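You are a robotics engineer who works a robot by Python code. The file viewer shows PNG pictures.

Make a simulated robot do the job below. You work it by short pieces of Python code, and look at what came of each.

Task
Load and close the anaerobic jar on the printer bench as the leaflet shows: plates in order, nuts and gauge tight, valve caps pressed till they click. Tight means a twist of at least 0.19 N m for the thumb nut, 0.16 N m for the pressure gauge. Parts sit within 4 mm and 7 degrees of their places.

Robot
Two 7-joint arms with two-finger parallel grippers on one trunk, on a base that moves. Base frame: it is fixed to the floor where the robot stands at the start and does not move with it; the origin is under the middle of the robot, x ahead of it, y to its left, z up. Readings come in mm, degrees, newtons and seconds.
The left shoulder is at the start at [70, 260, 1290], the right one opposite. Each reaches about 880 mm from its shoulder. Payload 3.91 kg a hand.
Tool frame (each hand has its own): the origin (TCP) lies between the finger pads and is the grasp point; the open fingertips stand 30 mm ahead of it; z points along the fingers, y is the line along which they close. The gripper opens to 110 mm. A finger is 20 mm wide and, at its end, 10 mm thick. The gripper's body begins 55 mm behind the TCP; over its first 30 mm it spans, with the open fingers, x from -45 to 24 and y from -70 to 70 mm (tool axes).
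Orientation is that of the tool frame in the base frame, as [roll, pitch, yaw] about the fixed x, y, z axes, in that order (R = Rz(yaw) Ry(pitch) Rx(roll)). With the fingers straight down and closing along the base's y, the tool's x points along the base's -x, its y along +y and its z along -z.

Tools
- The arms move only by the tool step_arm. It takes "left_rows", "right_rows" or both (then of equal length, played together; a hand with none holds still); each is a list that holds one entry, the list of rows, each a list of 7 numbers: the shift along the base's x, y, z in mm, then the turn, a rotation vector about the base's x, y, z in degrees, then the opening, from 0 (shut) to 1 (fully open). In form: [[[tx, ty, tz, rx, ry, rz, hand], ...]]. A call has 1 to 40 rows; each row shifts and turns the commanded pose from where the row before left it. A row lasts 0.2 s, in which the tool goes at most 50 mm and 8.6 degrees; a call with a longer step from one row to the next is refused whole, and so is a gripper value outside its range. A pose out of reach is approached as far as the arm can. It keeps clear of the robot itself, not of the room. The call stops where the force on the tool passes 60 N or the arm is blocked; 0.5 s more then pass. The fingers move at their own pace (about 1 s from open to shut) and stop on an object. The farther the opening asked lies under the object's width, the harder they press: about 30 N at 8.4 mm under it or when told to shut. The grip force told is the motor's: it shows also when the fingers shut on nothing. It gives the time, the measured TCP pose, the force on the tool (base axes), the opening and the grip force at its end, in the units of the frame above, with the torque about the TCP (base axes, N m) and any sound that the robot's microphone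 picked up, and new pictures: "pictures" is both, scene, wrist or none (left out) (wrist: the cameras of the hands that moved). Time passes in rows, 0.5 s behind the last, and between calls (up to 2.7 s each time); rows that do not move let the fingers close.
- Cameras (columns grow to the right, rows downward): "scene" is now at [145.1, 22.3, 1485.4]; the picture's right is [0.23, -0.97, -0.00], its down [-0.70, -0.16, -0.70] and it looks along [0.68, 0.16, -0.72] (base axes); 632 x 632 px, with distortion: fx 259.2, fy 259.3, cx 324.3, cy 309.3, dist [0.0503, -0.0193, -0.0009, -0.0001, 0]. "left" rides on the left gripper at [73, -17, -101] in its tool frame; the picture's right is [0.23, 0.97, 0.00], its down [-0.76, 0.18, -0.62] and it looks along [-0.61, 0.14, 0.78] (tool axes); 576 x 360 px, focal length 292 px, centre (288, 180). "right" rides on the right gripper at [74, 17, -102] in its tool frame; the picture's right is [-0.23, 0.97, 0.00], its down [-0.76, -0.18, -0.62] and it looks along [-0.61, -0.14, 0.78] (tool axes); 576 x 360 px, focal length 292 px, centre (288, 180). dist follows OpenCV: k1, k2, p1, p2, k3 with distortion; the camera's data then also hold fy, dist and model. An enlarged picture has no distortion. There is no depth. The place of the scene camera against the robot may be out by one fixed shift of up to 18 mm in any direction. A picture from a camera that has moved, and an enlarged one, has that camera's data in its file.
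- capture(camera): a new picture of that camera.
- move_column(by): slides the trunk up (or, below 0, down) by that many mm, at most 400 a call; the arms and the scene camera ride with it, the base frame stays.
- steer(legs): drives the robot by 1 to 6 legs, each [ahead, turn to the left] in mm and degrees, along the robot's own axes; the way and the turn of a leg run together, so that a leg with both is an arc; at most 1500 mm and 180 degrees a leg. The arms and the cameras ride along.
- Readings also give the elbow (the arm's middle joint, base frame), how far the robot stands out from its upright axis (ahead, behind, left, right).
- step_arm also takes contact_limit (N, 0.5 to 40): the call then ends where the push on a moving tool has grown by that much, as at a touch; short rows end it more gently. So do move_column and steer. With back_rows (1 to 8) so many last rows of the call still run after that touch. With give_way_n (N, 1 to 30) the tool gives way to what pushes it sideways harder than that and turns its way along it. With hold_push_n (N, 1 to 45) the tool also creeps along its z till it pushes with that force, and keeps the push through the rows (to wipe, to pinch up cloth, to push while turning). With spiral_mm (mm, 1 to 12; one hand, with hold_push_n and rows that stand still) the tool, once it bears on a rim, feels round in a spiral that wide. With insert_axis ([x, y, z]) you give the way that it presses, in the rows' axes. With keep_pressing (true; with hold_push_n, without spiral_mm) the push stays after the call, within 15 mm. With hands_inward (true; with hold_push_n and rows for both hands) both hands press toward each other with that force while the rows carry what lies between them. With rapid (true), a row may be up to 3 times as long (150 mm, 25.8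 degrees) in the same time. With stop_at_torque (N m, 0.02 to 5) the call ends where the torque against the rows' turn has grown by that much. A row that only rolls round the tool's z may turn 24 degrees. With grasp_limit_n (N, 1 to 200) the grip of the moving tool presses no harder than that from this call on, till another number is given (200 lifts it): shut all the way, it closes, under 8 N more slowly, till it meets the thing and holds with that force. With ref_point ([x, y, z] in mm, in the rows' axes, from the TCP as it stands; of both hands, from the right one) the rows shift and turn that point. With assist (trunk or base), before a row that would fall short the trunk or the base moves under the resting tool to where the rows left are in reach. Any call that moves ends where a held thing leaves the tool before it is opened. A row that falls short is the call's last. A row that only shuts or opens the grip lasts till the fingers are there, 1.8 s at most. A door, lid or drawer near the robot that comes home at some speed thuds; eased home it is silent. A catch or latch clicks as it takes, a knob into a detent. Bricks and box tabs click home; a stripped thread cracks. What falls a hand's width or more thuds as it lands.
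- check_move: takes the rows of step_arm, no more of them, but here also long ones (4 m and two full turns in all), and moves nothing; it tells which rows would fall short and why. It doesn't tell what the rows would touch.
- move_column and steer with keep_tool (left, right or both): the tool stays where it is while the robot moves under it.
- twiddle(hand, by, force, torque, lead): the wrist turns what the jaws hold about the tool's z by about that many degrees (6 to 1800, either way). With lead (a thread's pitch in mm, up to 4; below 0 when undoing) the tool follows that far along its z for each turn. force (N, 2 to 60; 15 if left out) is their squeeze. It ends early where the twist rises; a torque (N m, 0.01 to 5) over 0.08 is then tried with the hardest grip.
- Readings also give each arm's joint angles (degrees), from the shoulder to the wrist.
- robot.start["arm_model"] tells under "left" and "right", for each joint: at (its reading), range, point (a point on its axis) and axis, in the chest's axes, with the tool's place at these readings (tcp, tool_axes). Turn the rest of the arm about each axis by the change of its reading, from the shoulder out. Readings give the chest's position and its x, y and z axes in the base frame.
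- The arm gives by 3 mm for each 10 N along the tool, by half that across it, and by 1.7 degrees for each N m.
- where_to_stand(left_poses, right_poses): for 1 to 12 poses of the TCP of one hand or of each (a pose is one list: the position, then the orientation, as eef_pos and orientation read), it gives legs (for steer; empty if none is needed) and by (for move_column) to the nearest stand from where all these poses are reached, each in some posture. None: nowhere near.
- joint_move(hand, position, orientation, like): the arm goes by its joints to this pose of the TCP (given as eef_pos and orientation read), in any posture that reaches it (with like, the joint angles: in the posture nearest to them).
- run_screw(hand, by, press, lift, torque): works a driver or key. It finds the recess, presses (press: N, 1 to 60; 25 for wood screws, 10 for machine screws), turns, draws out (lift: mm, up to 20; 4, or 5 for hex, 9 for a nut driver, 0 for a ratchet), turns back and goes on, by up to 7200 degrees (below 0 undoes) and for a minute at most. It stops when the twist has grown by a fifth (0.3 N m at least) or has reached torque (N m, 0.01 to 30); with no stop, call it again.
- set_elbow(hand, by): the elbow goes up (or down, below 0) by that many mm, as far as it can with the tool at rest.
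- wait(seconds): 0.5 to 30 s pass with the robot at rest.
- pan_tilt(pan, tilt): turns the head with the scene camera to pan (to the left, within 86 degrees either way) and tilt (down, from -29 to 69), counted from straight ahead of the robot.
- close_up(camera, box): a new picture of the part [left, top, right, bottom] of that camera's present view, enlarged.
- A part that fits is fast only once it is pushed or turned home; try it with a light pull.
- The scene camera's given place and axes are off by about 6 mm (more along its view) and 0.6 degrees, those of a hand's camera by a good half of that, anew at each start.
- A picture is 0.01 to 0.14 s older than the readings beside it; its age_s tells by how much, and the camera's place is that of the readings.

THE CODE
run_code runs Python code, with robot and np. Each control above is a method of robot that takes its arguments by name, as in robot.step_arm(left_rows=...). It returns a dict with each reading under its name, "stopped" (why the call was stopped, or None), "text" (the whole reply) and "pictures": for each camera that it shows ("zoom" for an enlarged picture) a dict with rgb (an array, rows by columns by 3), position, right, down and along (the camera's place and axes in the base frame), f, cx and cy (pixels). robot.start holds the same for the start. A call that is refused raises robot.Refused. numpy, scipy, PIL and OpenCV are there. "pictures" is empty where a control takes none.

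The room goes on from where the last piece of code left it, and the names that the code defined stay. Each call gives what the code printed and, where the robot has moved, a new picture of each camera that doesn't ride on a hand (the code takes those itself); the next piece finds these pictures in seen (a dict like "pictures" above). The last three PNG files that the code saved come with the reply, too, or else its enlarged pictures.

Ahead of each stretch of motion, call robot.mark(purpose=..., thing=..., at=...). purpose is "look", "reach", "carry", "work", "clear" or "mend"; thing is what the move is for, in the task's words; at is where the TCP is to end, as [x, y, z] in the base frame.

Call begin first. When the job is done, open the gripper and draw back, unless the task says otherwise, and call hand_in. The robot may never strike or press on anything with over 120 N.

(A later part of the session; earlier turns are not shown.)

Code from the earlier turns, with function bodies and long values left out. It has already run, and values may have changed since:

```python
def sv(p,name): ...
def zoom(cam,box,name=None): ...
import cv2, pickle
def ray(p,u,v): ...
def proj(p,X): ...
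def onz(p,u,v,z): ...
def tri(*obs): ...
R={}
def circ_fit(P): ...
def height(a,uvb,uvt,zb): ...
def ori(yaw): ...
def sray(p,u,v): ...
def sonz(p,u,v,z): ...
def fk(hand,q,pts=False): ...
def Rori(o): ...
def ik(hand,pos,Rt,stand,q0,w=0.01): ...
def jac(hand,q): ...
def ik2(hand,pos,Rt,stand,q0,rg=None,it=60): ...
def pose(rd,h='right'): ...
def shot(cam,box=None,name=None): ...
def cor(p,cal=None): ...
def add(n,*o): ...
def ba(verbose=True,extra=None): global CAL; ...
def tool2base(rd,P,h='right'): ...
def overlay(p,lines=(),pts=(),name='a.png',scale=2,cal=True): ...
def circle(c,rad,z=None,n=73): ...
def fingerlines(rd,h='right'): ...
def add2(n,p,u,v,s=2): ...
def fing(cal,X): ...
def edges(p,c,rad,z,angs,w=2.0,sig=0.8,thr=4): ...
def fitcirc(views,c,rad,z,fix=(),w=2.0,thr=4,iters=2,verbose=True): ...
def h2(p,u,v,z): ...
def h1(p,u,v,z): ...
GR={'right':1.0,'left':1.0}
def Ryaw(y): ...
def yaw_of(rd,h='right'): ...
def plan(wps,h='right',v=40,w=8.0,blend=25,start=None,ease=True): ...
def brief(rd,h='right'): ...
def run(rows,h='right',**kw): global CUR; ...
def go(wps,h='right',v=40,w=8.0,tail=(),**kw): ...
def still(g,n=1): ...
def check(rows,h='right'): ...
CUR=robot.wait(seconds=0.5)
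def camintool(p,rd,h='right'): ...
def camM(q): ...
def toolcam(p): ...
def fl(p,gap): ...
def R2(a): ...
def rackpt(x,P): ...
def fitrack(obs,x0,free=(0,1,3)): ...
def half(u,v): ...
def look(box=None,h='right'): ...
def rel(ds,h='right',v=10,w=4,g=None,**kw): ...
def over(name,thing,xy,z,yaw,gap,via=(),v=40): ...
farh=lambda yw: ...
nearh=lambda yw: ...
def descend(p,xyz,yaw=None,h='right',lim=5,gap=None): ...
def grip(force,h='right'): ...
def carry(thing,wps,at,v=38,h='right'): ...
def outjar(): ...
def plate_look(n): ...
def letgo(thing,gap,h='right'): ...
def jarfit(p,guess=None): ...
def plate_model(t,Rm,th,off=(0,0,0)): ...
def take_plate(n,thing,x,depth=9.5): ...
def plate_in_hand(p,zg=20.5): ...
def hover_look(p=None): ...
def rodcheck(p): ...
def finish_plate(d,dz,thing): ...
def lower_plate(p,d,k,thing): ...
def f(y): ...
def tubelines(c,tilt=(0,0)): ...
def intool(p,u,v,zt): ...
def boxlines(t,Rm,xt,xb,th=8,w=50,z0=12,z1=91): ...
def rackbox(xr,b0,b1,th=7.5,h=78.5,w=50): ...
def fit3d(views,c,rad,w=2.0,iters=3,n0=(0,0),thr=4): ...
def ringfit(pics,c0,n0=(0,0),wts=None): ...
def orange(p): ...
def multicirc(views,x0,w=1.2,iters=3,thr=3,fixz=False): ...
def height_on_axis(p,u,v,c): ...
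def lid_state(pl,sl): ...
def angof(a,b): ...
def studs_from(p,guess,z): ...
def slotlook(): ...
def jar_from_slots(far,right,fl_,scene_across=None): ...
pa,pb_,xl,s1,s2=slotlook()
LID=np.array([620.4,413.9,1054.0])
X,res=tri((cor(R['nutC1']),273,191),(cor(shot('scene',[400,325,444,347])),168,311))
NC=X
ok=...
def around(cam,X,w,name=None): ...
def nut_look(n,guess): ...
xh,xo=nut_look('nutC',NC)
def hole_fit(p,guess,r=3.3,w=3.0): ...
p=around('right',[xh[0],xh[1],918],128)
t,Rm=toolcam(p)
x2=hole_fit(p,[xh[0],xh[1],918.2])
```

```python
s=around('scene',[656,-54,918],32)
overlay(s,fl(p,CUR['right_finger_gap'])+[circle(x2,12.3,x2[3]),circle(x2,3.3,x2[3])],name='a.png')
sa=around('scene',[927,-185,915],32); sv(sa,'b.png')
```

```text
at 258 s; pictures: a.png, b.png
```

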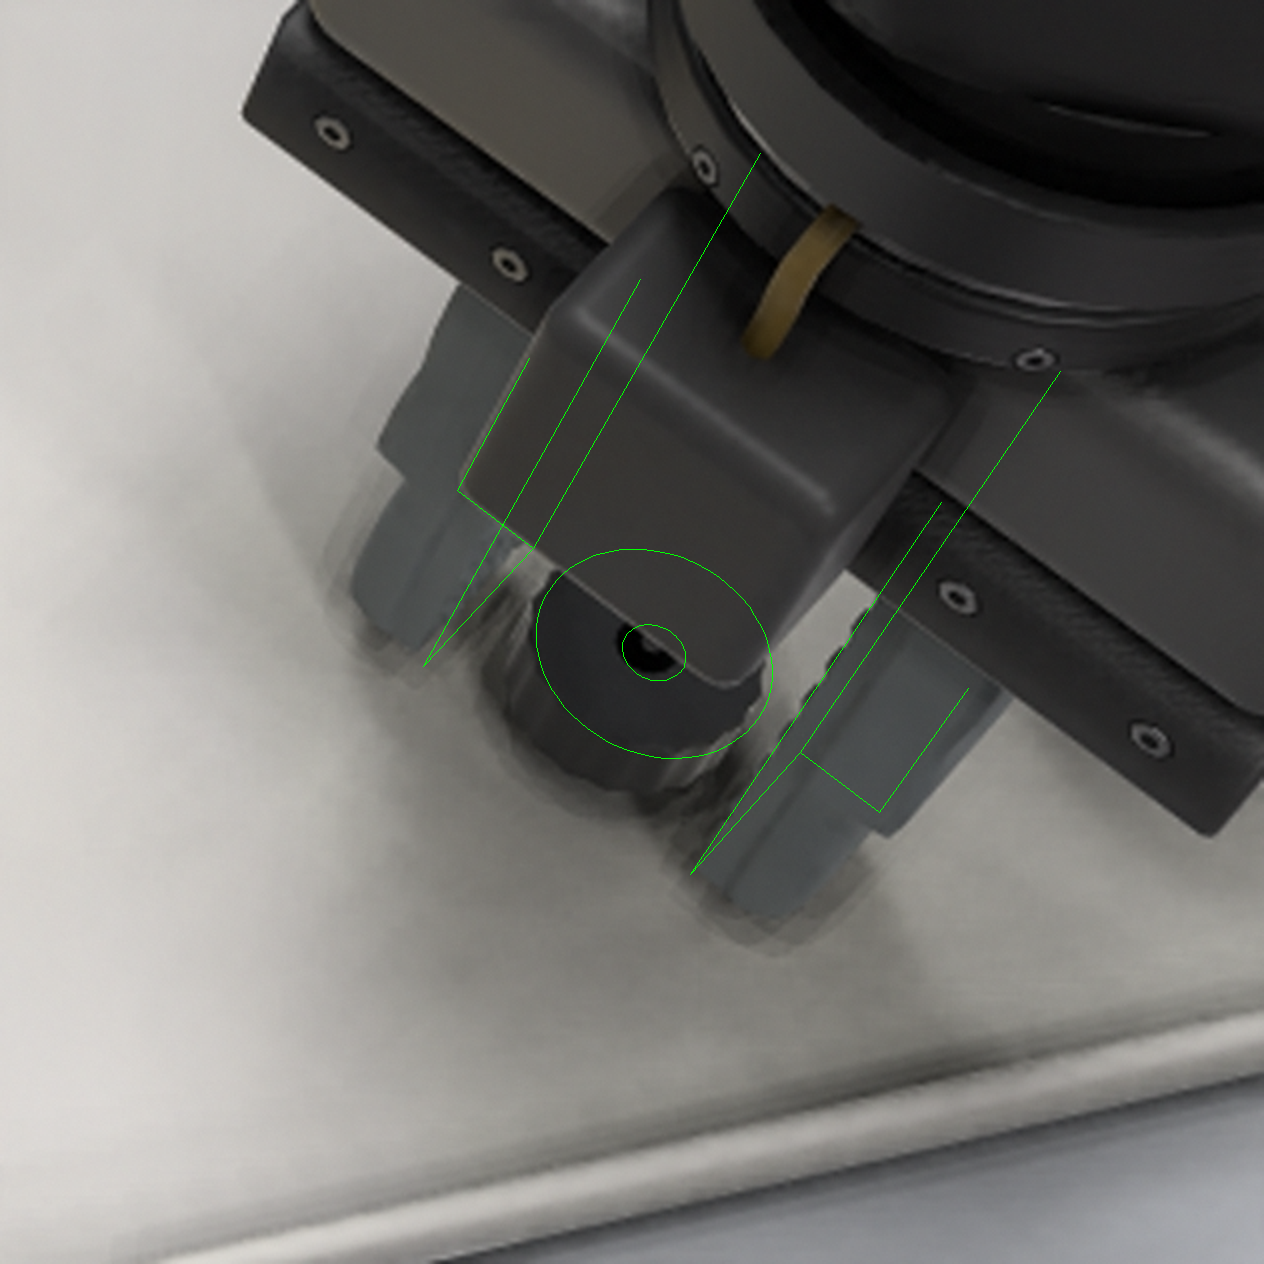

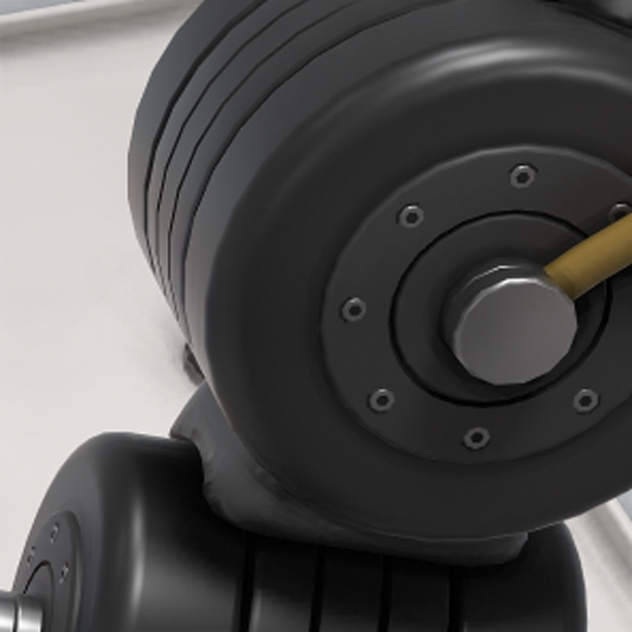

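```python
sh=Rm@[3.0,0.2,1.0]
run([[sh[0],sh[1],sh[2],0,0,0,0.31],[0,0,0,0,0,0,0.28],[0,0,0,0,0,0,0.28],[0,0,0,0,0,0,0],[0,0,0,0,0,0,0]],grasp_limit_n=20)
def nut_in_hand(zg=19.5,name='a.png'):
    t,Rm=toolcam(shot('right')); g=t+Rm@[0,0,zg]
    p=around('right',g,112); x=hole_fit(p,g); e=Rm.T@(x[[0,1,3]]-t)
    print('nut in tool',e,'r',x[2]); overlay(p,fl(p,CUR['right_finger_gap'])+[circle(x,x[2],x[3]),circle(x,12.3,x[3])],name=name,scale=1); return e
t,Rm=toolcam(shot('right')); print(t); e=nut_in_hand(t[2]-918.2)
```

```text
t=259.5 right: pos [656.6, -54.0, 937.7] ori [-179.9, -0.5, -41.0] F [-0.7, -0.4, 0.8] T [0.0, 0.04, 0.01] gap 23.3 gf 17.0 q [75.7, 62.7, -122.4, 122.3, -52.8, -28.5, 32.1] stopped: None
   > right joints allow a turn about the tool's z of: [140.0, -200.0]
   > stops so far: 1, the hardest at 65 N
[654.99 -54.43 939.89]
circle [653.95 -53.56   3.34 918.2 ] n [60] med 0.04
nut in tool [-1.49 -0.   21.68] r 3.339536910781276
at 260 s; pictures: scene, a.png
```

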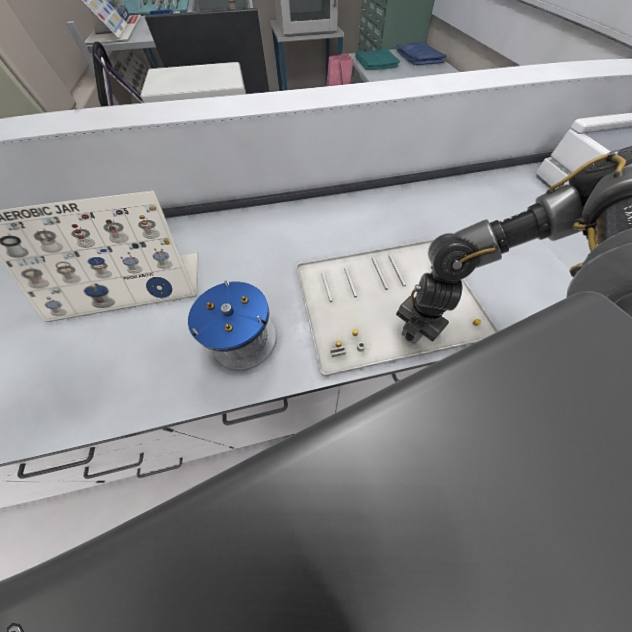

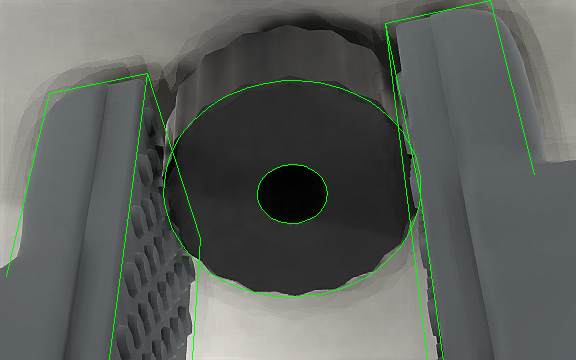

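```python
STUD={k:np.r_[LID[:2]+R2(a)@[81.2,0],1069.6] for k,a in[('far',16.8),('left',136.8),('right',256.8)]}; print(STUD)
def nut_in_hand(zg=20,name='c.png'):
    t,Rm=toolcam(shot('right')); g=t+Rm@[0,0,zg]
    p=around('right',g,112); x=hole_fit(p,g); x=fitcirc([(p,np.r_[0:360:5])],x,3.29,x[3],fix=('r',),w=0.7,thr=1.0,verbose=False); e=Rm.T@(x[[0,1,3]]-t)
    print('nut in tool',e); overlay(p,[circle(x,x[2],x[3]),circle(x,12.3,x[3])],name=name,scale=1); return e
def lidfit(p,guess=None):
    g=LID if guess is None else guess
    x=fitcirc([(p,np.r_[0:360:2])],g,91.8,g[2],fix=('r','z'),w=3.5,iters=3,verbose=False)
    return fitcirc([(p,np.r_[0:360:2])],x,91.8,g[2],fix=('r',),w=1.5,iters=2)
s_=STUD['right']; t=toolcam(shot('right'))[0]
if carry('thumb nut',[(t+[0,0,30],None,None),([660,40,1060],345,None),([625,250,1145],400,None),([s_[0],s_[1],1142],420,None)],[s_[0],s_[1],1104],v=32):
    e=nut_in_hand(); pf=look(); xl=lidfit(pf)
    overlay(pf,[circle(xl,91.8,xl[3])],name='a.png',scale=1)
    pz=around('right',s_,112,'b.png')
```

```text
{'far': array([ 698.13,  437.37, 1069.6 ]), 'left': array([ 561.21,  469.49, 1069.6 ]), 'right': array([ 601.86,  334.85, 1069.6 ])}
t=263.5 right: pos [603.8, 333.9, 1141.5] ori [-179.7, 0.1, 59.9] F [0.1, 0.5, 1.1] T [-0.01, -0.04, 0.01] gap 23.3 gf 17.4 q [104.6, 3.2, -109.7, 104.9, -67.9, 9.6, -19.9] stopped: None
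   > right joints allow a turn about the tool's z of: [190.0, -160.0]
   > stops so far: 1, the hardest at 65 N
circle [ 604.86  332.08    3.3  1121.24] n [60] med 0.02
nut in tool [-0.13  0.28 19.58]
toolcam [ 604.93  332.57 1141.24] [-179.85    0.17   60.  ] gap 23.3
circle [ 621.2   412.76   91.8  1054.19] n [78] med 0.08
at 264 s; pictures: scene, c.png, a.png, b.png
```

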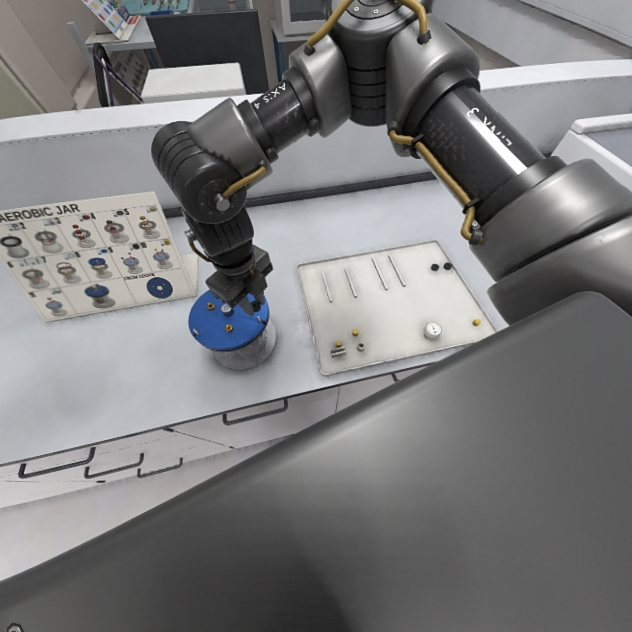

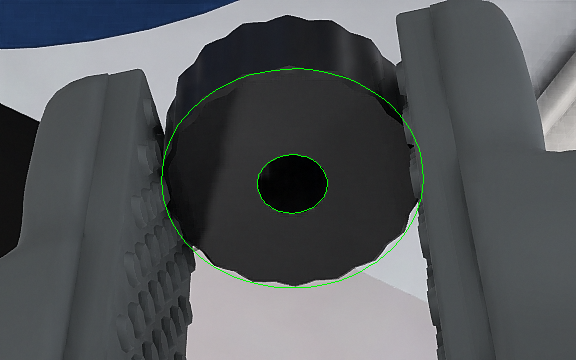

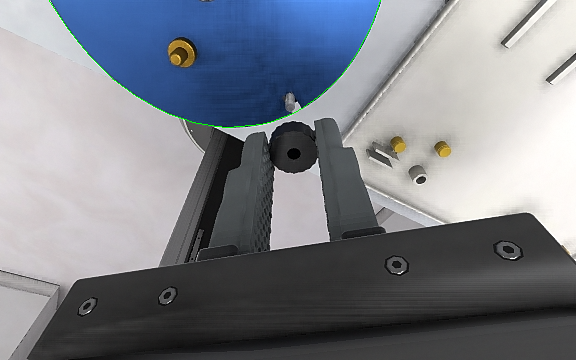

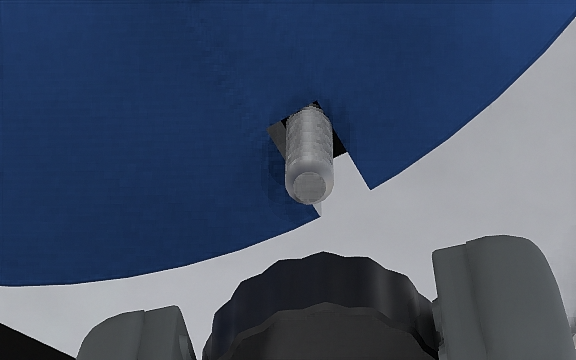

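```python
def shifted(p,d): q=cor(p); q['position']=q['position']+d; return q
X,res=tri((shifted(pz,-xl[[0,1,3]]),310,187),(shifted(pb_,-np.array([619.81,413.05,1053.87])),305,223)); print('stud rel lid',X,res,np.linalg.norm(X[:2]))
SREL={'right':X}
t,Rm=toolcam(pf); NUT=e+[0,0,15]
def hover_to(target,foot,t,Rm,gap_mm,yaw=None):
    Rn=Ryaw(np.degrees(np.arctan2(Rm[1,0],Rm[0,0])) if yaw is None else yaw)
    tg=np.array(target)+[0,0,gap_mm]-Rn@foot
    run(plan([(np.r_[tg[:2],(t[2]+tg[2])/2],Rn,None),(tg,Rn,None)],v=7,start=(t,Rm)),contact_limit=3)
hover_to(xl[[0,1,3]]+X,NUT,t,Rm,5)
pf=look(); xl=lidfit(pf); t,Rm=toolcam(pf); err=xl[[0,1,3]]+X-(t+Rm@NUT); print('stud - nut foot',err)
overlay(pf,[circle(xl,91.8,xl[3])],name='a.png',scale=1)
s=around('scene',STUD['right'],36,'b.png')
```

```text
stud rel lid [-16.16 -77.81  20.83] [0.0, 0.0] 79.46791125899934
t=265.4 right: pos [603.0, 336.3, 1114.6] ori [179.9, -0.3, 60.2] F [-0.2, -0.4, 0.1] T [0.01, 0.0, 0.0] gap 23.3 gf 16.9 q [101.7, 2.1, -111.6, 103.1, -67.0, 6.6, -21.0] stopped: None
   > right joints allow a turn about the tool's z of: [190.0, -160.0]
   > stops so far: 1, the hardest at 65 N
toolcam [ 604.55  336.22 1114.8 ] [179.76  -0.07  60.09] gap 23.3
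circle [ 621.1   412.54   91.8  1054.64] n [68] med 0.08
stud - nut foot [ 0.07 -1.2  -4.74]
at 265 s; pictures: scene, a.png, b.png
```

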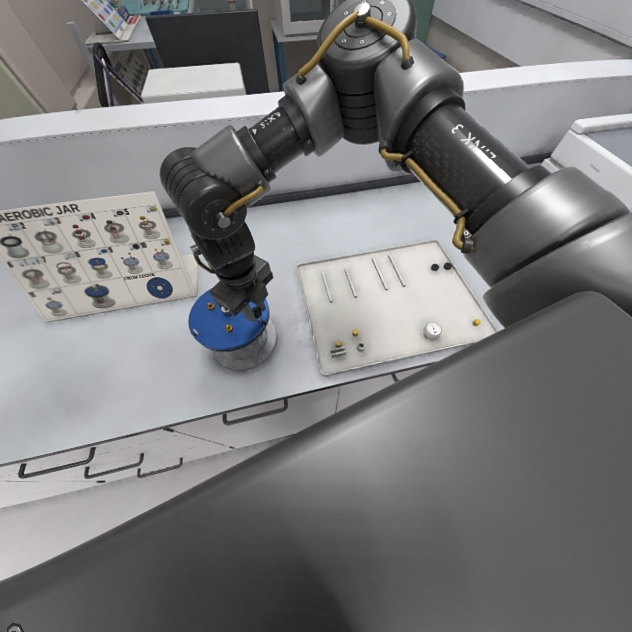

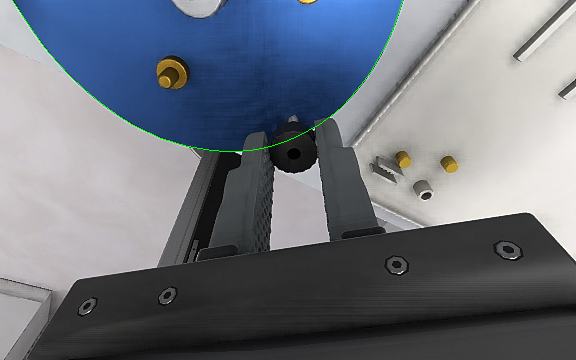

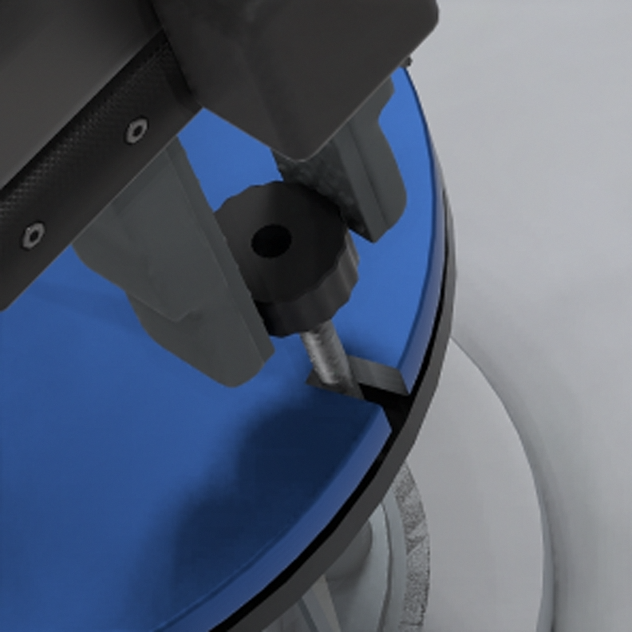

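```python
q=shifted(pz,-np.array([621.2,412.76,1054.19])); X=onz(q,310,187,15.8); print(X,np.linalg.norm(X[:2])); SREL['right']=X
S0=xl[[0,1,3]]+X; err=S0-(t+Rm@NUT); print(err)
pz2=around('right',S0,112)
L_=[circle(S0,3,xl[3]),circle(S0,3,S0[2]),circle(t+Rm@e,3.3),np.array([t+Rm@e,t+Rm@(e+[0,0,45])])]
overlay(pz2,L_,name='a.png')
sl=shot('scene',[175,262,285,372]); xs=fitcirc([(sl,np.r_[-55:0:2,90:135:2])],xl,91.8,xl[3]-0.8,fix=('r','z'),w=3,iters=3)
s2=dict(s); s2['position']=s['position']+np.r_[xl[:2]-xs[:2],0]
overlay(s2,L_,name='b.png')
```

```text
[-17.76 -79.51  15.8 ] 81.46726333382391
[-1.53 -2.9  -9.78]
circle [ 619.81  412.99   91.8  1053.84] n [27] med 0.08
at 265 s; pictures: a.png, b.png
```

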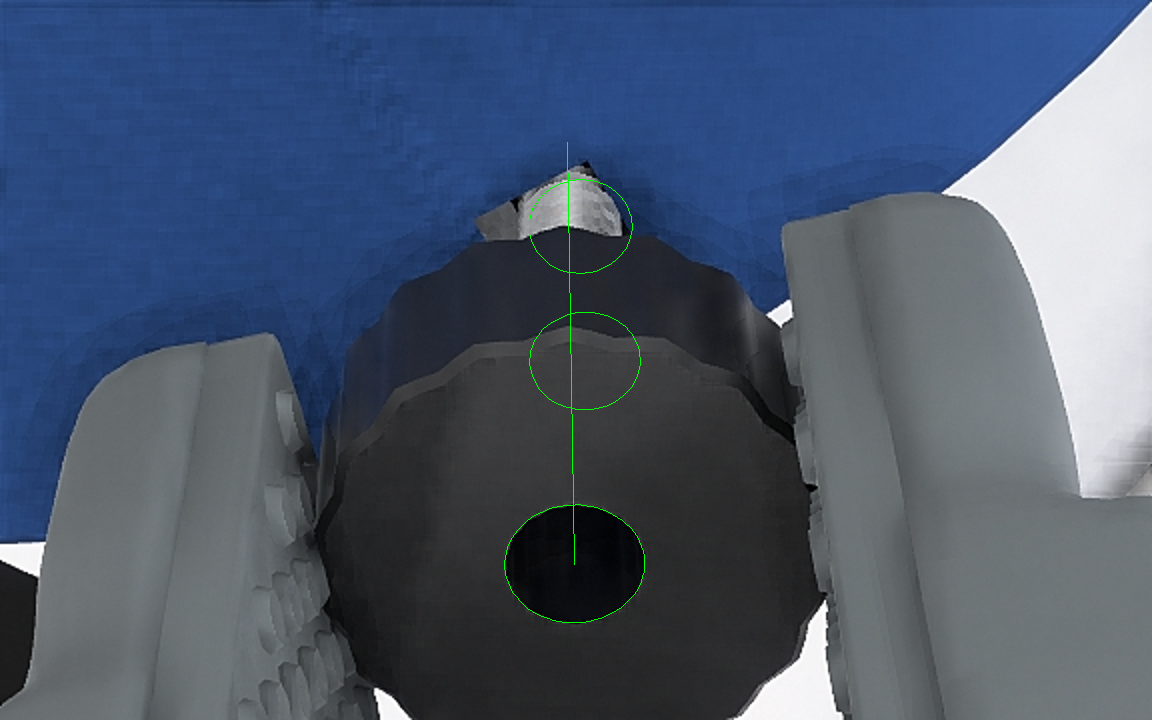

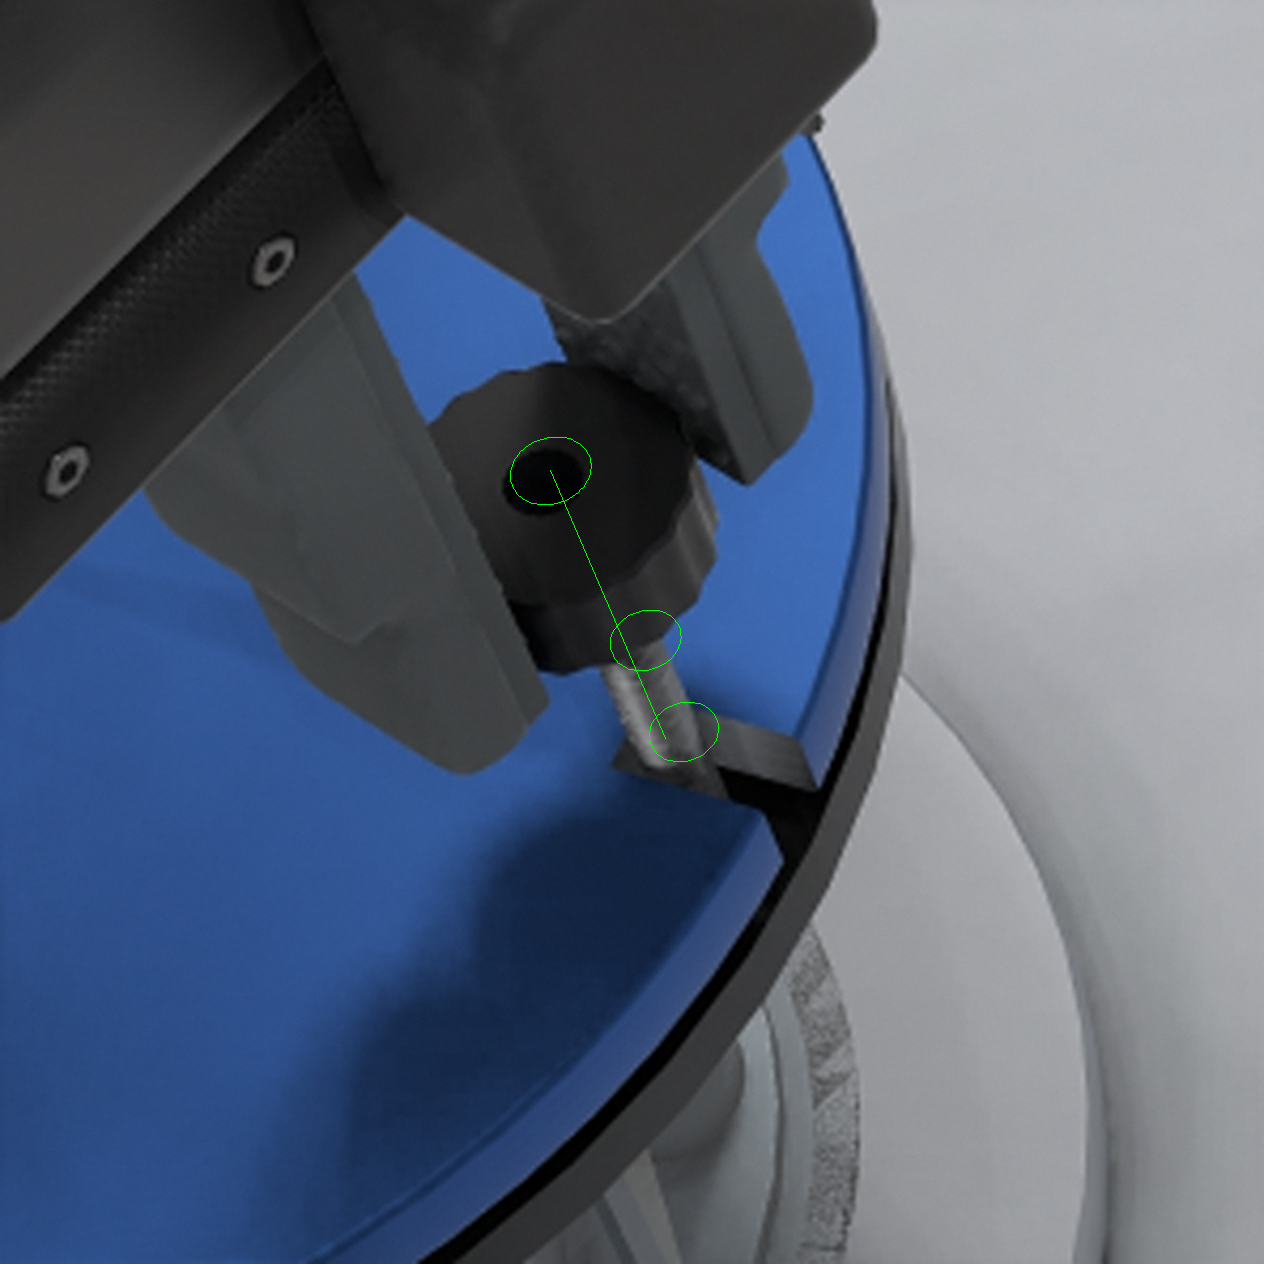

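```python
SREL['right']=X+[-0.5,0.3,0]
rel([(-2.0,-2.7,-3),(-2.0,-2.7,-6.5)],v=3,contact_limit=3)
pf=look(); xl=lidfit(pf); t,Rm=toolcam(pf); err=xl[[0,1,3]]+SREL['right']-(t+Rm@NUT); print('stud - nut foot',err)
if np.linalg.norm(err[:2])<2 and not CUR['stopped']:
    run([[err[0]*.8,err[1]*.8,-0.5,0,0,0,0]]+[[0,0,-1.5,0,0,0,0]]*13,contact_limit=3)
    pf=look(); xl=lidfit(pf); t,Rm=toolcam(pf); err=xl[[0,1,3]]+SREL['right']-(t+Rm@NUT); print('stud - nut foot',err)
e2=nut_in_hand(name='a.png'); s=around('scene',STUD['right'],36,'b.png')
```

```text
t=266.7 right: pos [599.7, 334.9, 1108.7] ori [179.8, -0.3, 60.2] F [-1.2, 0.3, -0.3] T [0.0, 0.01, -0.03] gap 23.3 gf 17.0 q [100.9, 2.1, -111.8, 103.7, -66.8, 5.5, -20.4] stopped: None
   > right joints allow a turn about the tool's z of: [190.0, -160.0]
   > stops so far: 1, the hardest at 65 N
toolcam [ 601.53  333.97 1108.43] [179.75  -0.05  60.09] gap 23.3
circle [ 621.24  413.68   91.8  1054.11] n [70] med 0.08
stud - nut foot [ 1.12  0.81 -3.94]
t=267.8 right: pos [600.9, 334.6, 1106.8] ori [179.9, -0.3, 60.2] F [-0.2, -0.1, 1.1] T [0.0, -0.02, 0.06] gap 23.3 gf 17.6 q [100.8, 2.1, -111.9, 103.4, -66.8, 5.6, -20.7] stopped: stopped in row 3 (right hand): the force on the tool changed by as much as was asked; the commanded pose now lies on the row's line, as far along as the tool got
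   > right joints allow a turn about the tool's z of: [190.0, -160.0]
   > stops so far: 1, the hardest at 65 N
   > stopped in row 3 (right hand): the force on the tool changed by as much as was asked; the commanded pose now lies on the row's line, as far along as the tool got
toolcam [ 602.59  334.76 1106.96] [179.72  -0.01  60.13] gap 23.3
circle [ 621.44  413.84   91.8  1054.09] n [68] med 0.07
stud - nut foot [ 0.26  0.2  -2.49]
circle [ 602.63  334.25    3.27 1086.96] n [58] med 0.06
nut in tool [-0.74  0.12 20.49]
at 268 s; pictures: scene, a.png, b.png
```

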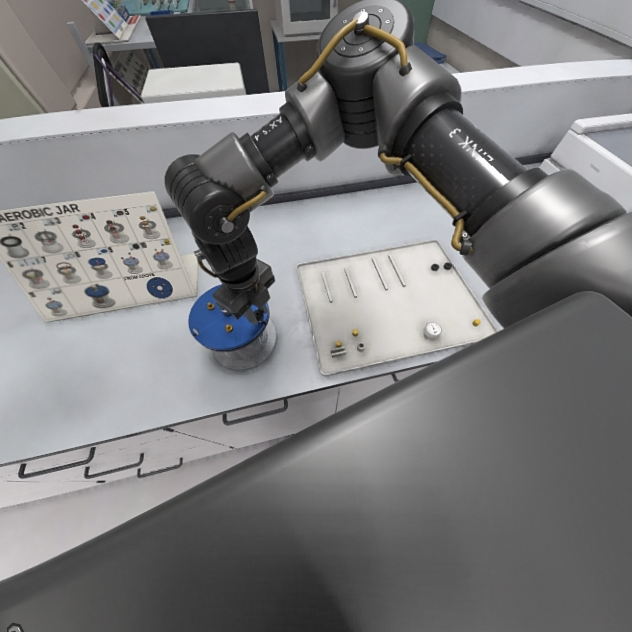

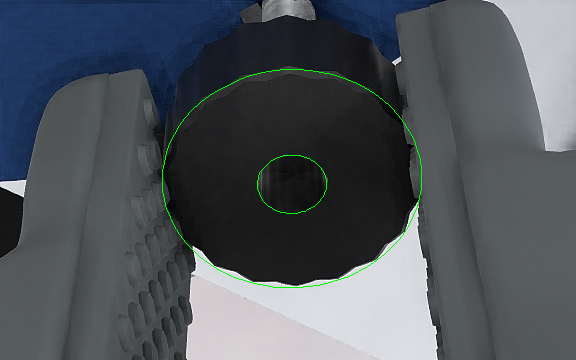

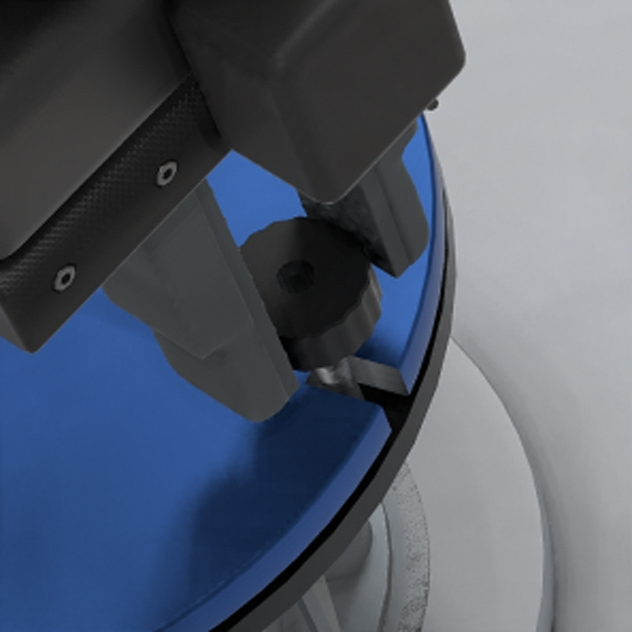

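```python
robot.mark(purpose='work',thing='thumb nut',at=[602,334.5,1090])
def roll_rows(deg,step=18,g=0,dz=0):
    ax=pose(CUR)[1][:,2]; n=int(np.ceil(abs(deg)/step)); return [[0,0,dz/n]+list(ax*deg/n)+[g]]*n
run(still(0,2)+roll_rows(175)+still(0,2),hold_push_n=4,stop_at_torque=0.12)
pf=look(); xl=lidfit(pf); t,Rm=toolcam(pf); err=xl[[0,1,3]]+SREL['right']-(t+Rm@NUT); print('stud - nut foot',err)
e2=nut_in_hand(name='a.png'); s=around('scene',STUD['right'],36,'b.png')
```

```text
t=271.0 right: pos [601.5, 335.2, 1095.6] ori [-179.7, 0.3, -115.0] F [0.6, 0.9, 0.3] T [-0.01, 0.01, -0.01] gap 22.7 gf 17.3 q [87.9, 4.7, -95.5, 100.2, -84.8, -3.5, 149.7] stopped: None
   > right joints allow a turn about the tool's z of: [20.0, -330.0]
   > stops so far: 1, the hardest at 65 N
toolcam [ 601.31  334.19 1095.18] [-179.92    0.3  -115.03] gap 22.7
circle [ 619.7   412.88   91.8  1052.35] n [91] med 0.27
stud - nut foot [ 0.21 -0.9   7.55]
circle [ 601.86  335.75    3.04 1075.18] n [60] med 0.09
nut in tool [-6.26 -0.81 27.33]
at 271 s; pictures: scene, a.png, b.png
```

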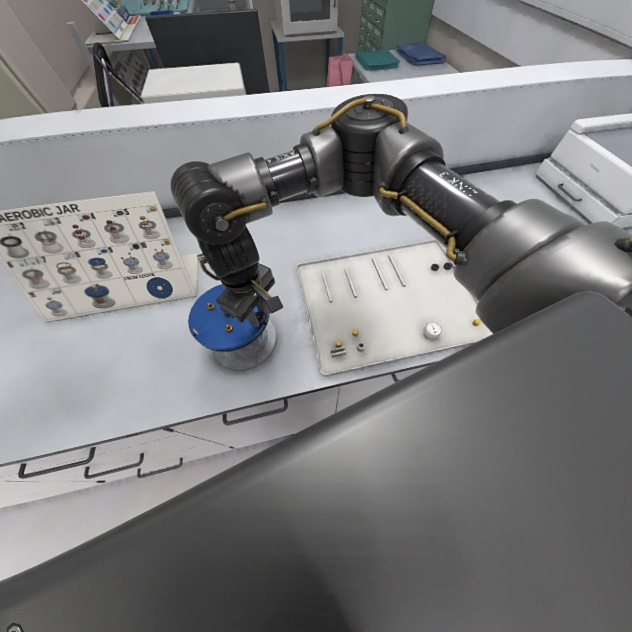

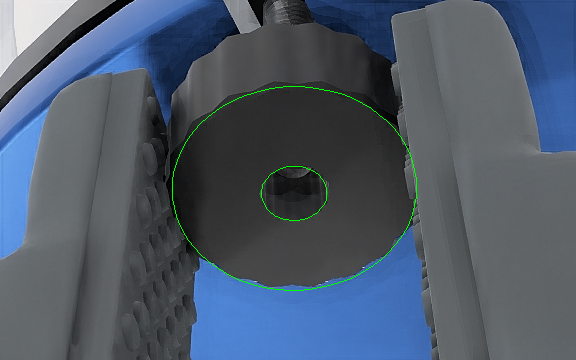

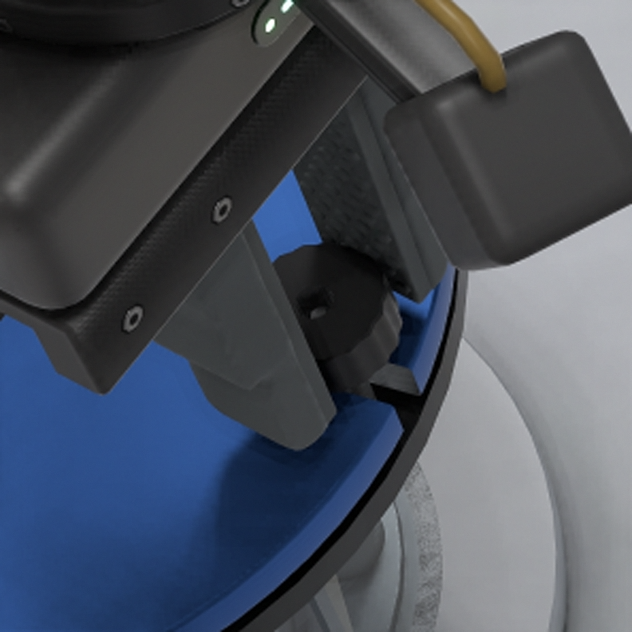

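```python
def twid(**kw):
    global CUR
    CUR=robot.twiddle(hand='right',**kw); GR['right']=CUR['right_finger_gap']/110; brief(CUR); return CUR
def nut_height(k,name='a.png'):
    """height of the nut's top over the lid, from the bore's place on the stud's axis"""
    pf=look(); xl=lidfit(pf); t,Rm=toolcam(pf); c=xl[:2]+SREL[k][:2]
    g=np.r_[c,t[2]-20]; p=around('right',g,128); sv(p,name)
    return p,xl,c,t
twid(by=360,force=15,lead=1)
p,xl,c,t=nut_height('right'); s=around('scene',STUD['right'],36,'b.png')
```

```text
t=295.2 right: pos [601.3, 335.3, 1095.4] ori [-179.5, 0.2, -115.1] F [-0.6, 0.8, -0.1] T [0.01, 0.03, 0.0] gap 35.8 gf 0.1 q [88.2, 4.4, -95.9, 100.1, -84.8, -3.4, 150.0] stopped: None
   > stops so far: 1, the hardest at 65 N
   > fingers rolled: 360.0
   > strokes: 3
toolcam [ 602.36  334.57 1095.3 ] [-179.48    0.22 -115.34] gap 35.8
circle [ 621.18  412.45   91.8  1053.79] n [83] med 0.18
at 295 s; pictures: scene, a.png, b.png
```

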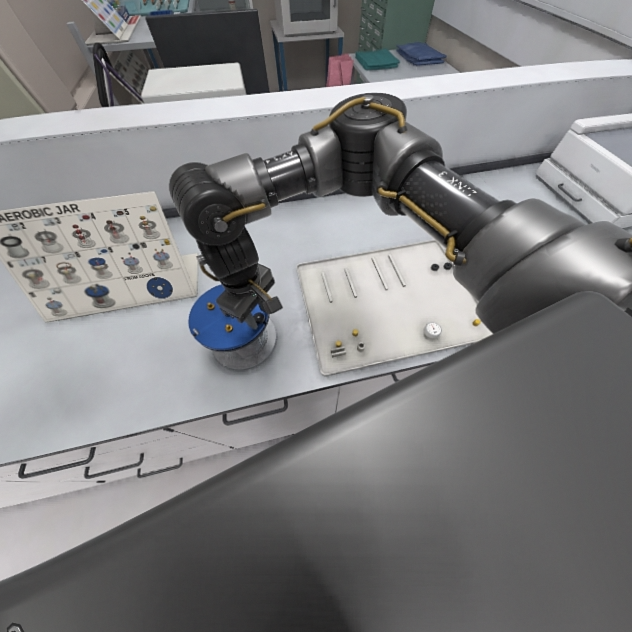

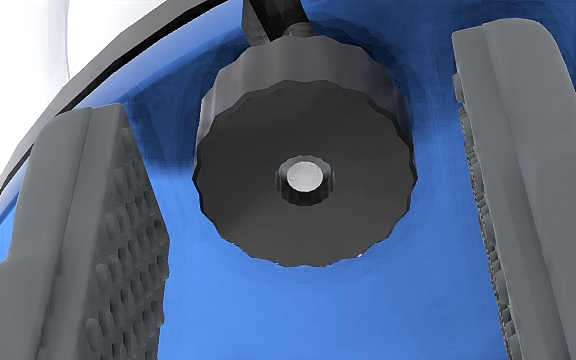

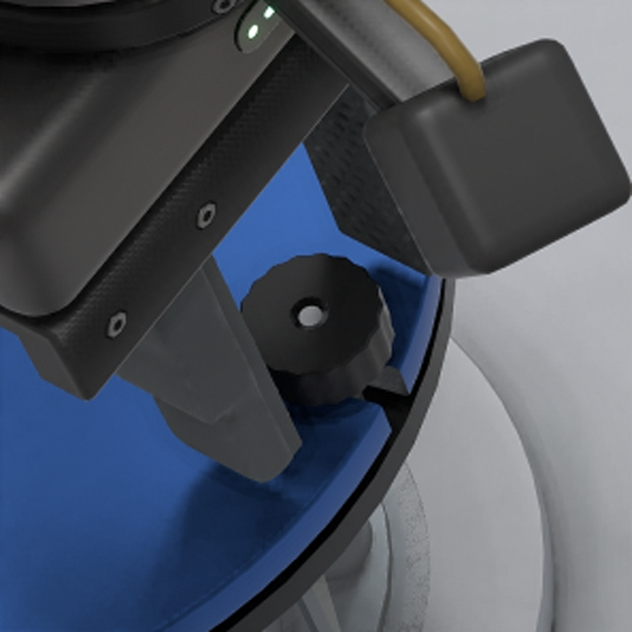

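```python
print(CUR, GR)
p=robot.capture(camera='right')
print(p['text'])
```

```text
{'stopped': None, 'text': 'time: 295.2\nleft_eef_pos: [492.7, 694.9, 1334.5]\nleft_orientation: [-179.9, -0.1, -150.9]\nleft_wrist_force: [-0.6, 0.1, -0.5]\nleft_mean force: [-0.06, 0.06, 0.2]\nleft_wrist_torque: [0.01, 0.02, -0.02]\nleft_finger_gap: 109.6\nleft_gripper_force: 0.1\nleft_joint angles: [130.0, 36.5, -120.6, 93.2, -84.1, 30.9, 139.7]\nleft_elbow: [247.3, 700.9, 1595.9]\nright_eef_pos: [601.3, 335.3, 1095.4]\nright_orientation: [-179.5, 0.2, -115.1]\nright_wrist_force: [-0.6, 0.8, -0.1]\nright_mean force: [-0.28, -0.23, -0.73]\nright_wrist_torque: [0.01, 0.03, 0.0]\nright_finger_gap: 35.8\nright_gripper_force: 0.1\nright_joint angles: [88.2, 4.4, -95.9, 100.1, -84.8, -3.4, 150.0]\nright_elbow: [708.9, 131.1, 1387.1]\ntrunk travel left (down, up): [-913.0, 27.0]\nrobot x, y, heading: [193.4, 138.7, 29.1]\nstands out: [589.0, 284.0, 547.0, 328.0]\nchest position: [191.4, 137.3, 1402.2]\nchest axes: [[0.8731, 0.4876, -0.0002], [-0.4876, 0.8731, -0.0002], [0.0001, 0.0002, 1.0]]\nhead pan, tilt: [-24.9, 57.9]\nstops so far: 1, the hardest at 65 N\nfingers rolled: 360.0\nstrokes: 3', 'time': 295.2, 'left_eef_pos': [492.7, 694.9, 1334.5], 'left_orientation': [-179.9, -0.1, -150.9], 'left_wrist_force': [-0.6, 0.1, -0.5], 'left_mean force': [-0.06, 0.06, 0.2], 'left_wrist_torque': [0.01, 0.02, -0.02], 'left_finger_gap': 109.6, 'left_gripper_force': 0.1, 'left_joint angles': [130.0, 36.5, -120.6, 93.2, -84.1, 30.9, 139.7], 'left_elbow': [247.3, 700.9, 1595.9], 'right_eef_pos': [601.3, 335.3, 1095.4], 'right_orientation': [-179.5, 0.2, -115.1], 'right_wrist_force': [-0.6, 0.8, -0.1], 'right_mean force': [-0.28, -0.23, -0.73], 'right_wrist_torque': [0.01, 0.03, 0.0], 'right_finger_gap':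 35.8, 'right_gripper_force': 0.1, 'right_joint angles': [88.2, 4.4, -95.9, 100.1, -84.8, -3.4, 150.0], 'right_elbow': [708.9, 131.1, 1387.1], 'trunk travel left (down, up)': [-913.0, 27.0], 'robot x, y, heading': [193.4, 138.7, 29.1], 'stands out': [589.0, 284.0, 547.0, 328.0], 'chest position': [191.4, 137.3, 1402.2], 'chest axes': [[0.8731, 0.4876, -0.0002], [-0.4876, 0.8731, -0.0002], [0.0001, 0.0002, 1.0]], 'head pan, tilt': [-24.9, 57.9], 'stops so far': '1, the hardest at 65 N', 'fingers rolled': 360.0, 'strokes': 3, 'pictures': {}} {'right': 0.32545454545454544, 'left': 1.0}
taken
at 295 s; pictures: none, as the robot has not moved
```

```python
p=shot('right',name='a.png'); print(toolcam(p))
p2=around('right',np.r_[601.9,334.9,1066],128,'b.png')
p3=around('scene',np.r_[620,400,1060],130,'c.png')
```

```text
(array([ 602.36,  334.57, 1095.3 ]), array([[-0.43, -0.9 ,  0.01],
       [-0.9 ,  0.43, -0.  ],
       [-0.  , -0.01, -1.  ]]))
at 295 s; pictures: a.png, b.png, c.png
```

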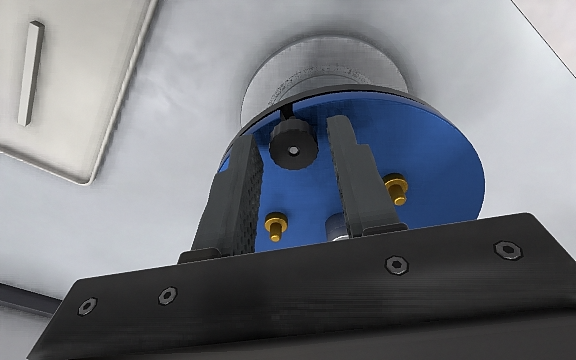

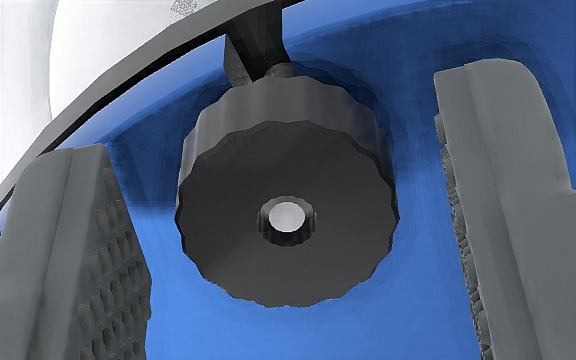

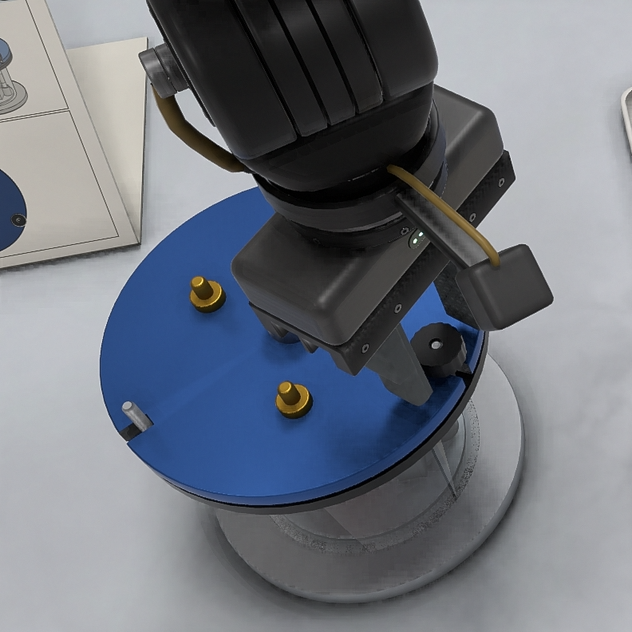

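```python
robot.mark(purpose='work',thing='thumb nut',at=[601.5,335.2,1091.5])
rows=roll_rows(-120,step=20,g=GR['right'],dz=-3.5)
run(rows)
p=look(); p2=around('right',np.r_[601.9,334.9,1066],128,'b.png')
```

```text
t=296.9 right: pos [599.9, 333.8, 1090.7] ori [180.0, -0.6, 5.2] F [-0.5, 0.5, -0.6] T [0.01, 0.0, 0.04] gap 35.8 gf 0.0 q [102.1, 0.5, -117.1, 103.4, -61.4, 5.4, 35.5] stopped: None
   > right joints allow a turn about the tool's z of: [140.0, -220.0]
   > stops so far: 1, the hardest at 65 N
toolcam [ 602.35  334.28 1090.39] [179.83  -0.41   5.03] gap 35.8
at 297 s; pictures: scene, b.png
```

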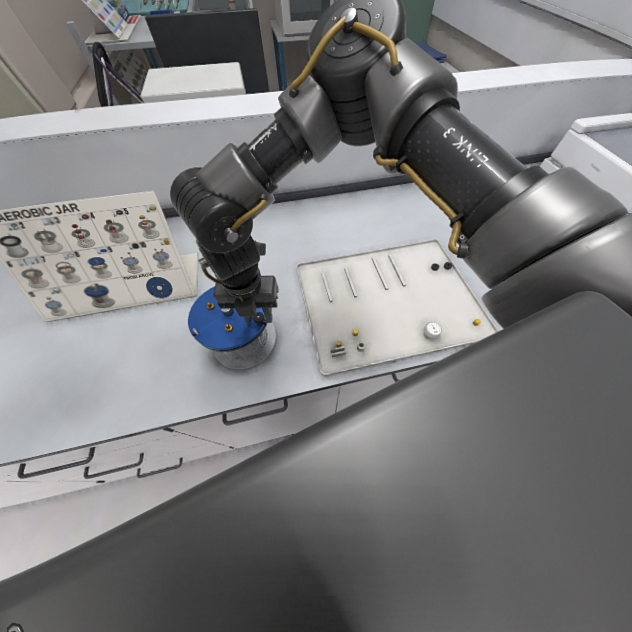

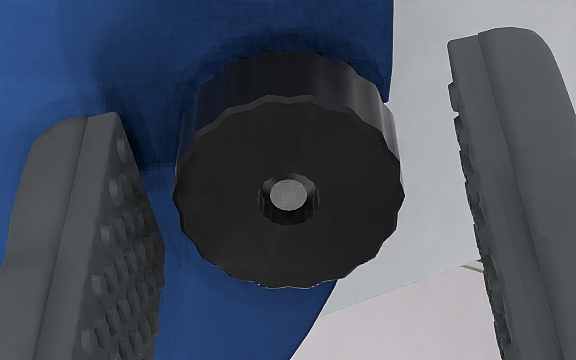

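```python
print('nut in tool',nut_in_hand(20))
twid(by=900,force=15,torque=0.26,lead=1)
print(CUR['text'])
p=look(); p2=around('right',np.r_[601.9,334.9,1066],128,'b.png'); p3=around('scene',np.r_[620,400,1060],130,'a.png')
```

```text
circle [ 604.16  335.09    2.78 1070.39] n [38] med 0.15
nut in tool [-1.25 -1.18 25.29]
nut in tool [-1.25 -1.18 25.29]
t=353.7 right: pos [603.2, 337.6, 1088.9] ori [179.9, -0.9, 4.5] F [-0.5, 1.0, 0.5] T [0.03, -0.02, -0.01] gap 37.6 gf 0.0 q [90.6, 3.9, -100.3, 100.4, -80.4, -2.0, 31.0] stopped: None
   > stops so far: 1, the hardest at 65 N
   > fingers rolled: 900.0
   > strokes: 7
time: 353.7
left_eef_pos: [492.6, 694.9, 1334.6]
left_orientation: [-179.9, -0.1, -150.9]
left_wrist_force: [1.4, 0.4, -0.3]
left_mean force: [-0.21, 0.18, -0.16]
left_wrist_torque: [0.01, -0.01, 0.03]
left_finger_gap: 109.6
left_gripper_force: 0.2
left_joint angles: [130.4, 36.4, -120.6, 92.9, -84.4, 31.2, 139.3]
left_elbow: [248.7, 698.6, 1593.4]
right_eef_pos: [603.2, 337.6, 1088.9]
right_orientation: [179.9, -0.9, 4.5]
right_wrist_force: [-0.5, 1.0, 0.5]
right_mean force: [-0.17, -0.21, 0.19]
right_wrist_torque: [0.03, -0.02, -0.01]
right_finger_gap: 37.6
right_gripper_force: 0.0
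right_joint angles: [90.6, 3.9, -100.3, 100.4, -80.4, -2.0, 31.0]
right_elbow: [709.7, 132.7, 1398.2]
trunk travel left (down, up): [-911.0, 29.0]
robot x, y, heading: [193.4, 138.7, 29.1]
stands out: [589.0, 284.0, 546.0, 327.0]
chest position: [192.7, 138.4, 1399.3]
chest axes: [[0.8731, 0.4876, -0.0001], [-0.4876, 0.8731, -0.0001], [0.0, 0.0002, 1.0]]
head pan, tilt: [-24.9, 57.9]
stops so far: 1, the hardest at 65 N
fingers rolled: 900.0
strokes: 7
toolcam [ 602.58  333.71 1088.95] [179.7   -0.8    4.41] gap 37.6
at 354 s; pictures: scene, c.png, b.png, a.png
```

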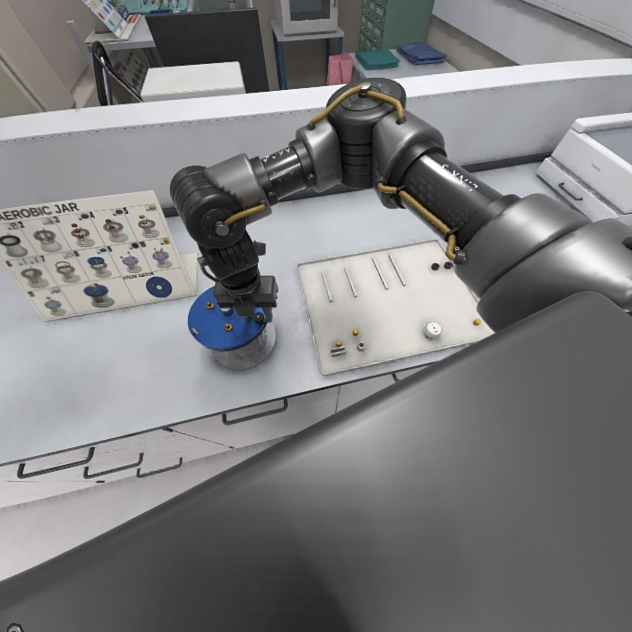

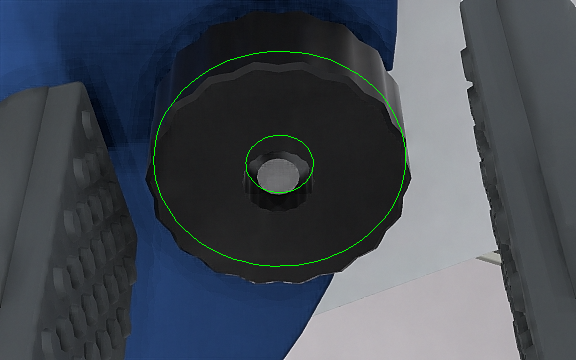

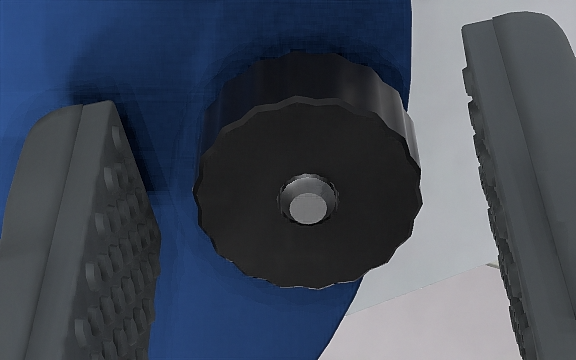

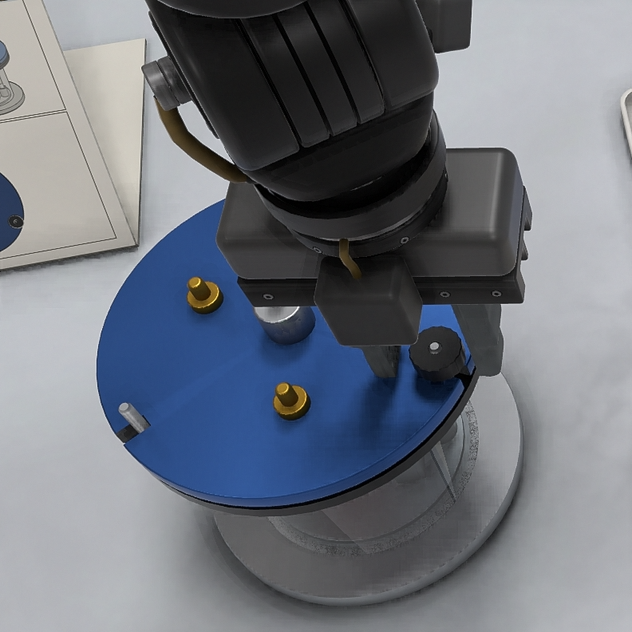

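```python
p3=around('scene',np.r_[602,335,1062],40,'a.png')
pf=look(); xl=lidfit(pf); 
p2=around('right',np.r_[601.9,334.9,1064],96,'b.png')
t,Rm=toolcam(p2)
g=np.r_[603,334,1067]
x=fitcirc([(p2,np.r_[0:360:3])],g,12.2,g[2],fix=('z','r'),w=2,iters=3,thr=1.0)
x=fitcirc([(p2,np.r_[0:360:3])],x,12.2,g[2],fix=('r',),w=0.8,iters=3,thr=1.0)
overlay(p2,[circle(x,x[2],x[3]),circle(x,3.29,x[3]),circle(x,12.2,xl[3])],name='c.png',scale=2)
print(xl,x)
```

```text
toolcam [ 602.58  333.71 1088.95] [179.7   -0.8    4.41] gap 37.6
circle [ 620.46  411.61   91.8  1054.71] n [84] med 0.11
circle [ 602.73  333.67   12.2  1067.  ] n [65] med 0.61
circle [ 604.58  333.09   12.2  1070.32] n [54] med 0.21
[ 620.46  411.61   91.8  1054.71] [ 604.58  333.09   12.2  1070.32]
at 354 s; pictures: a.png, b.png, c.png
```

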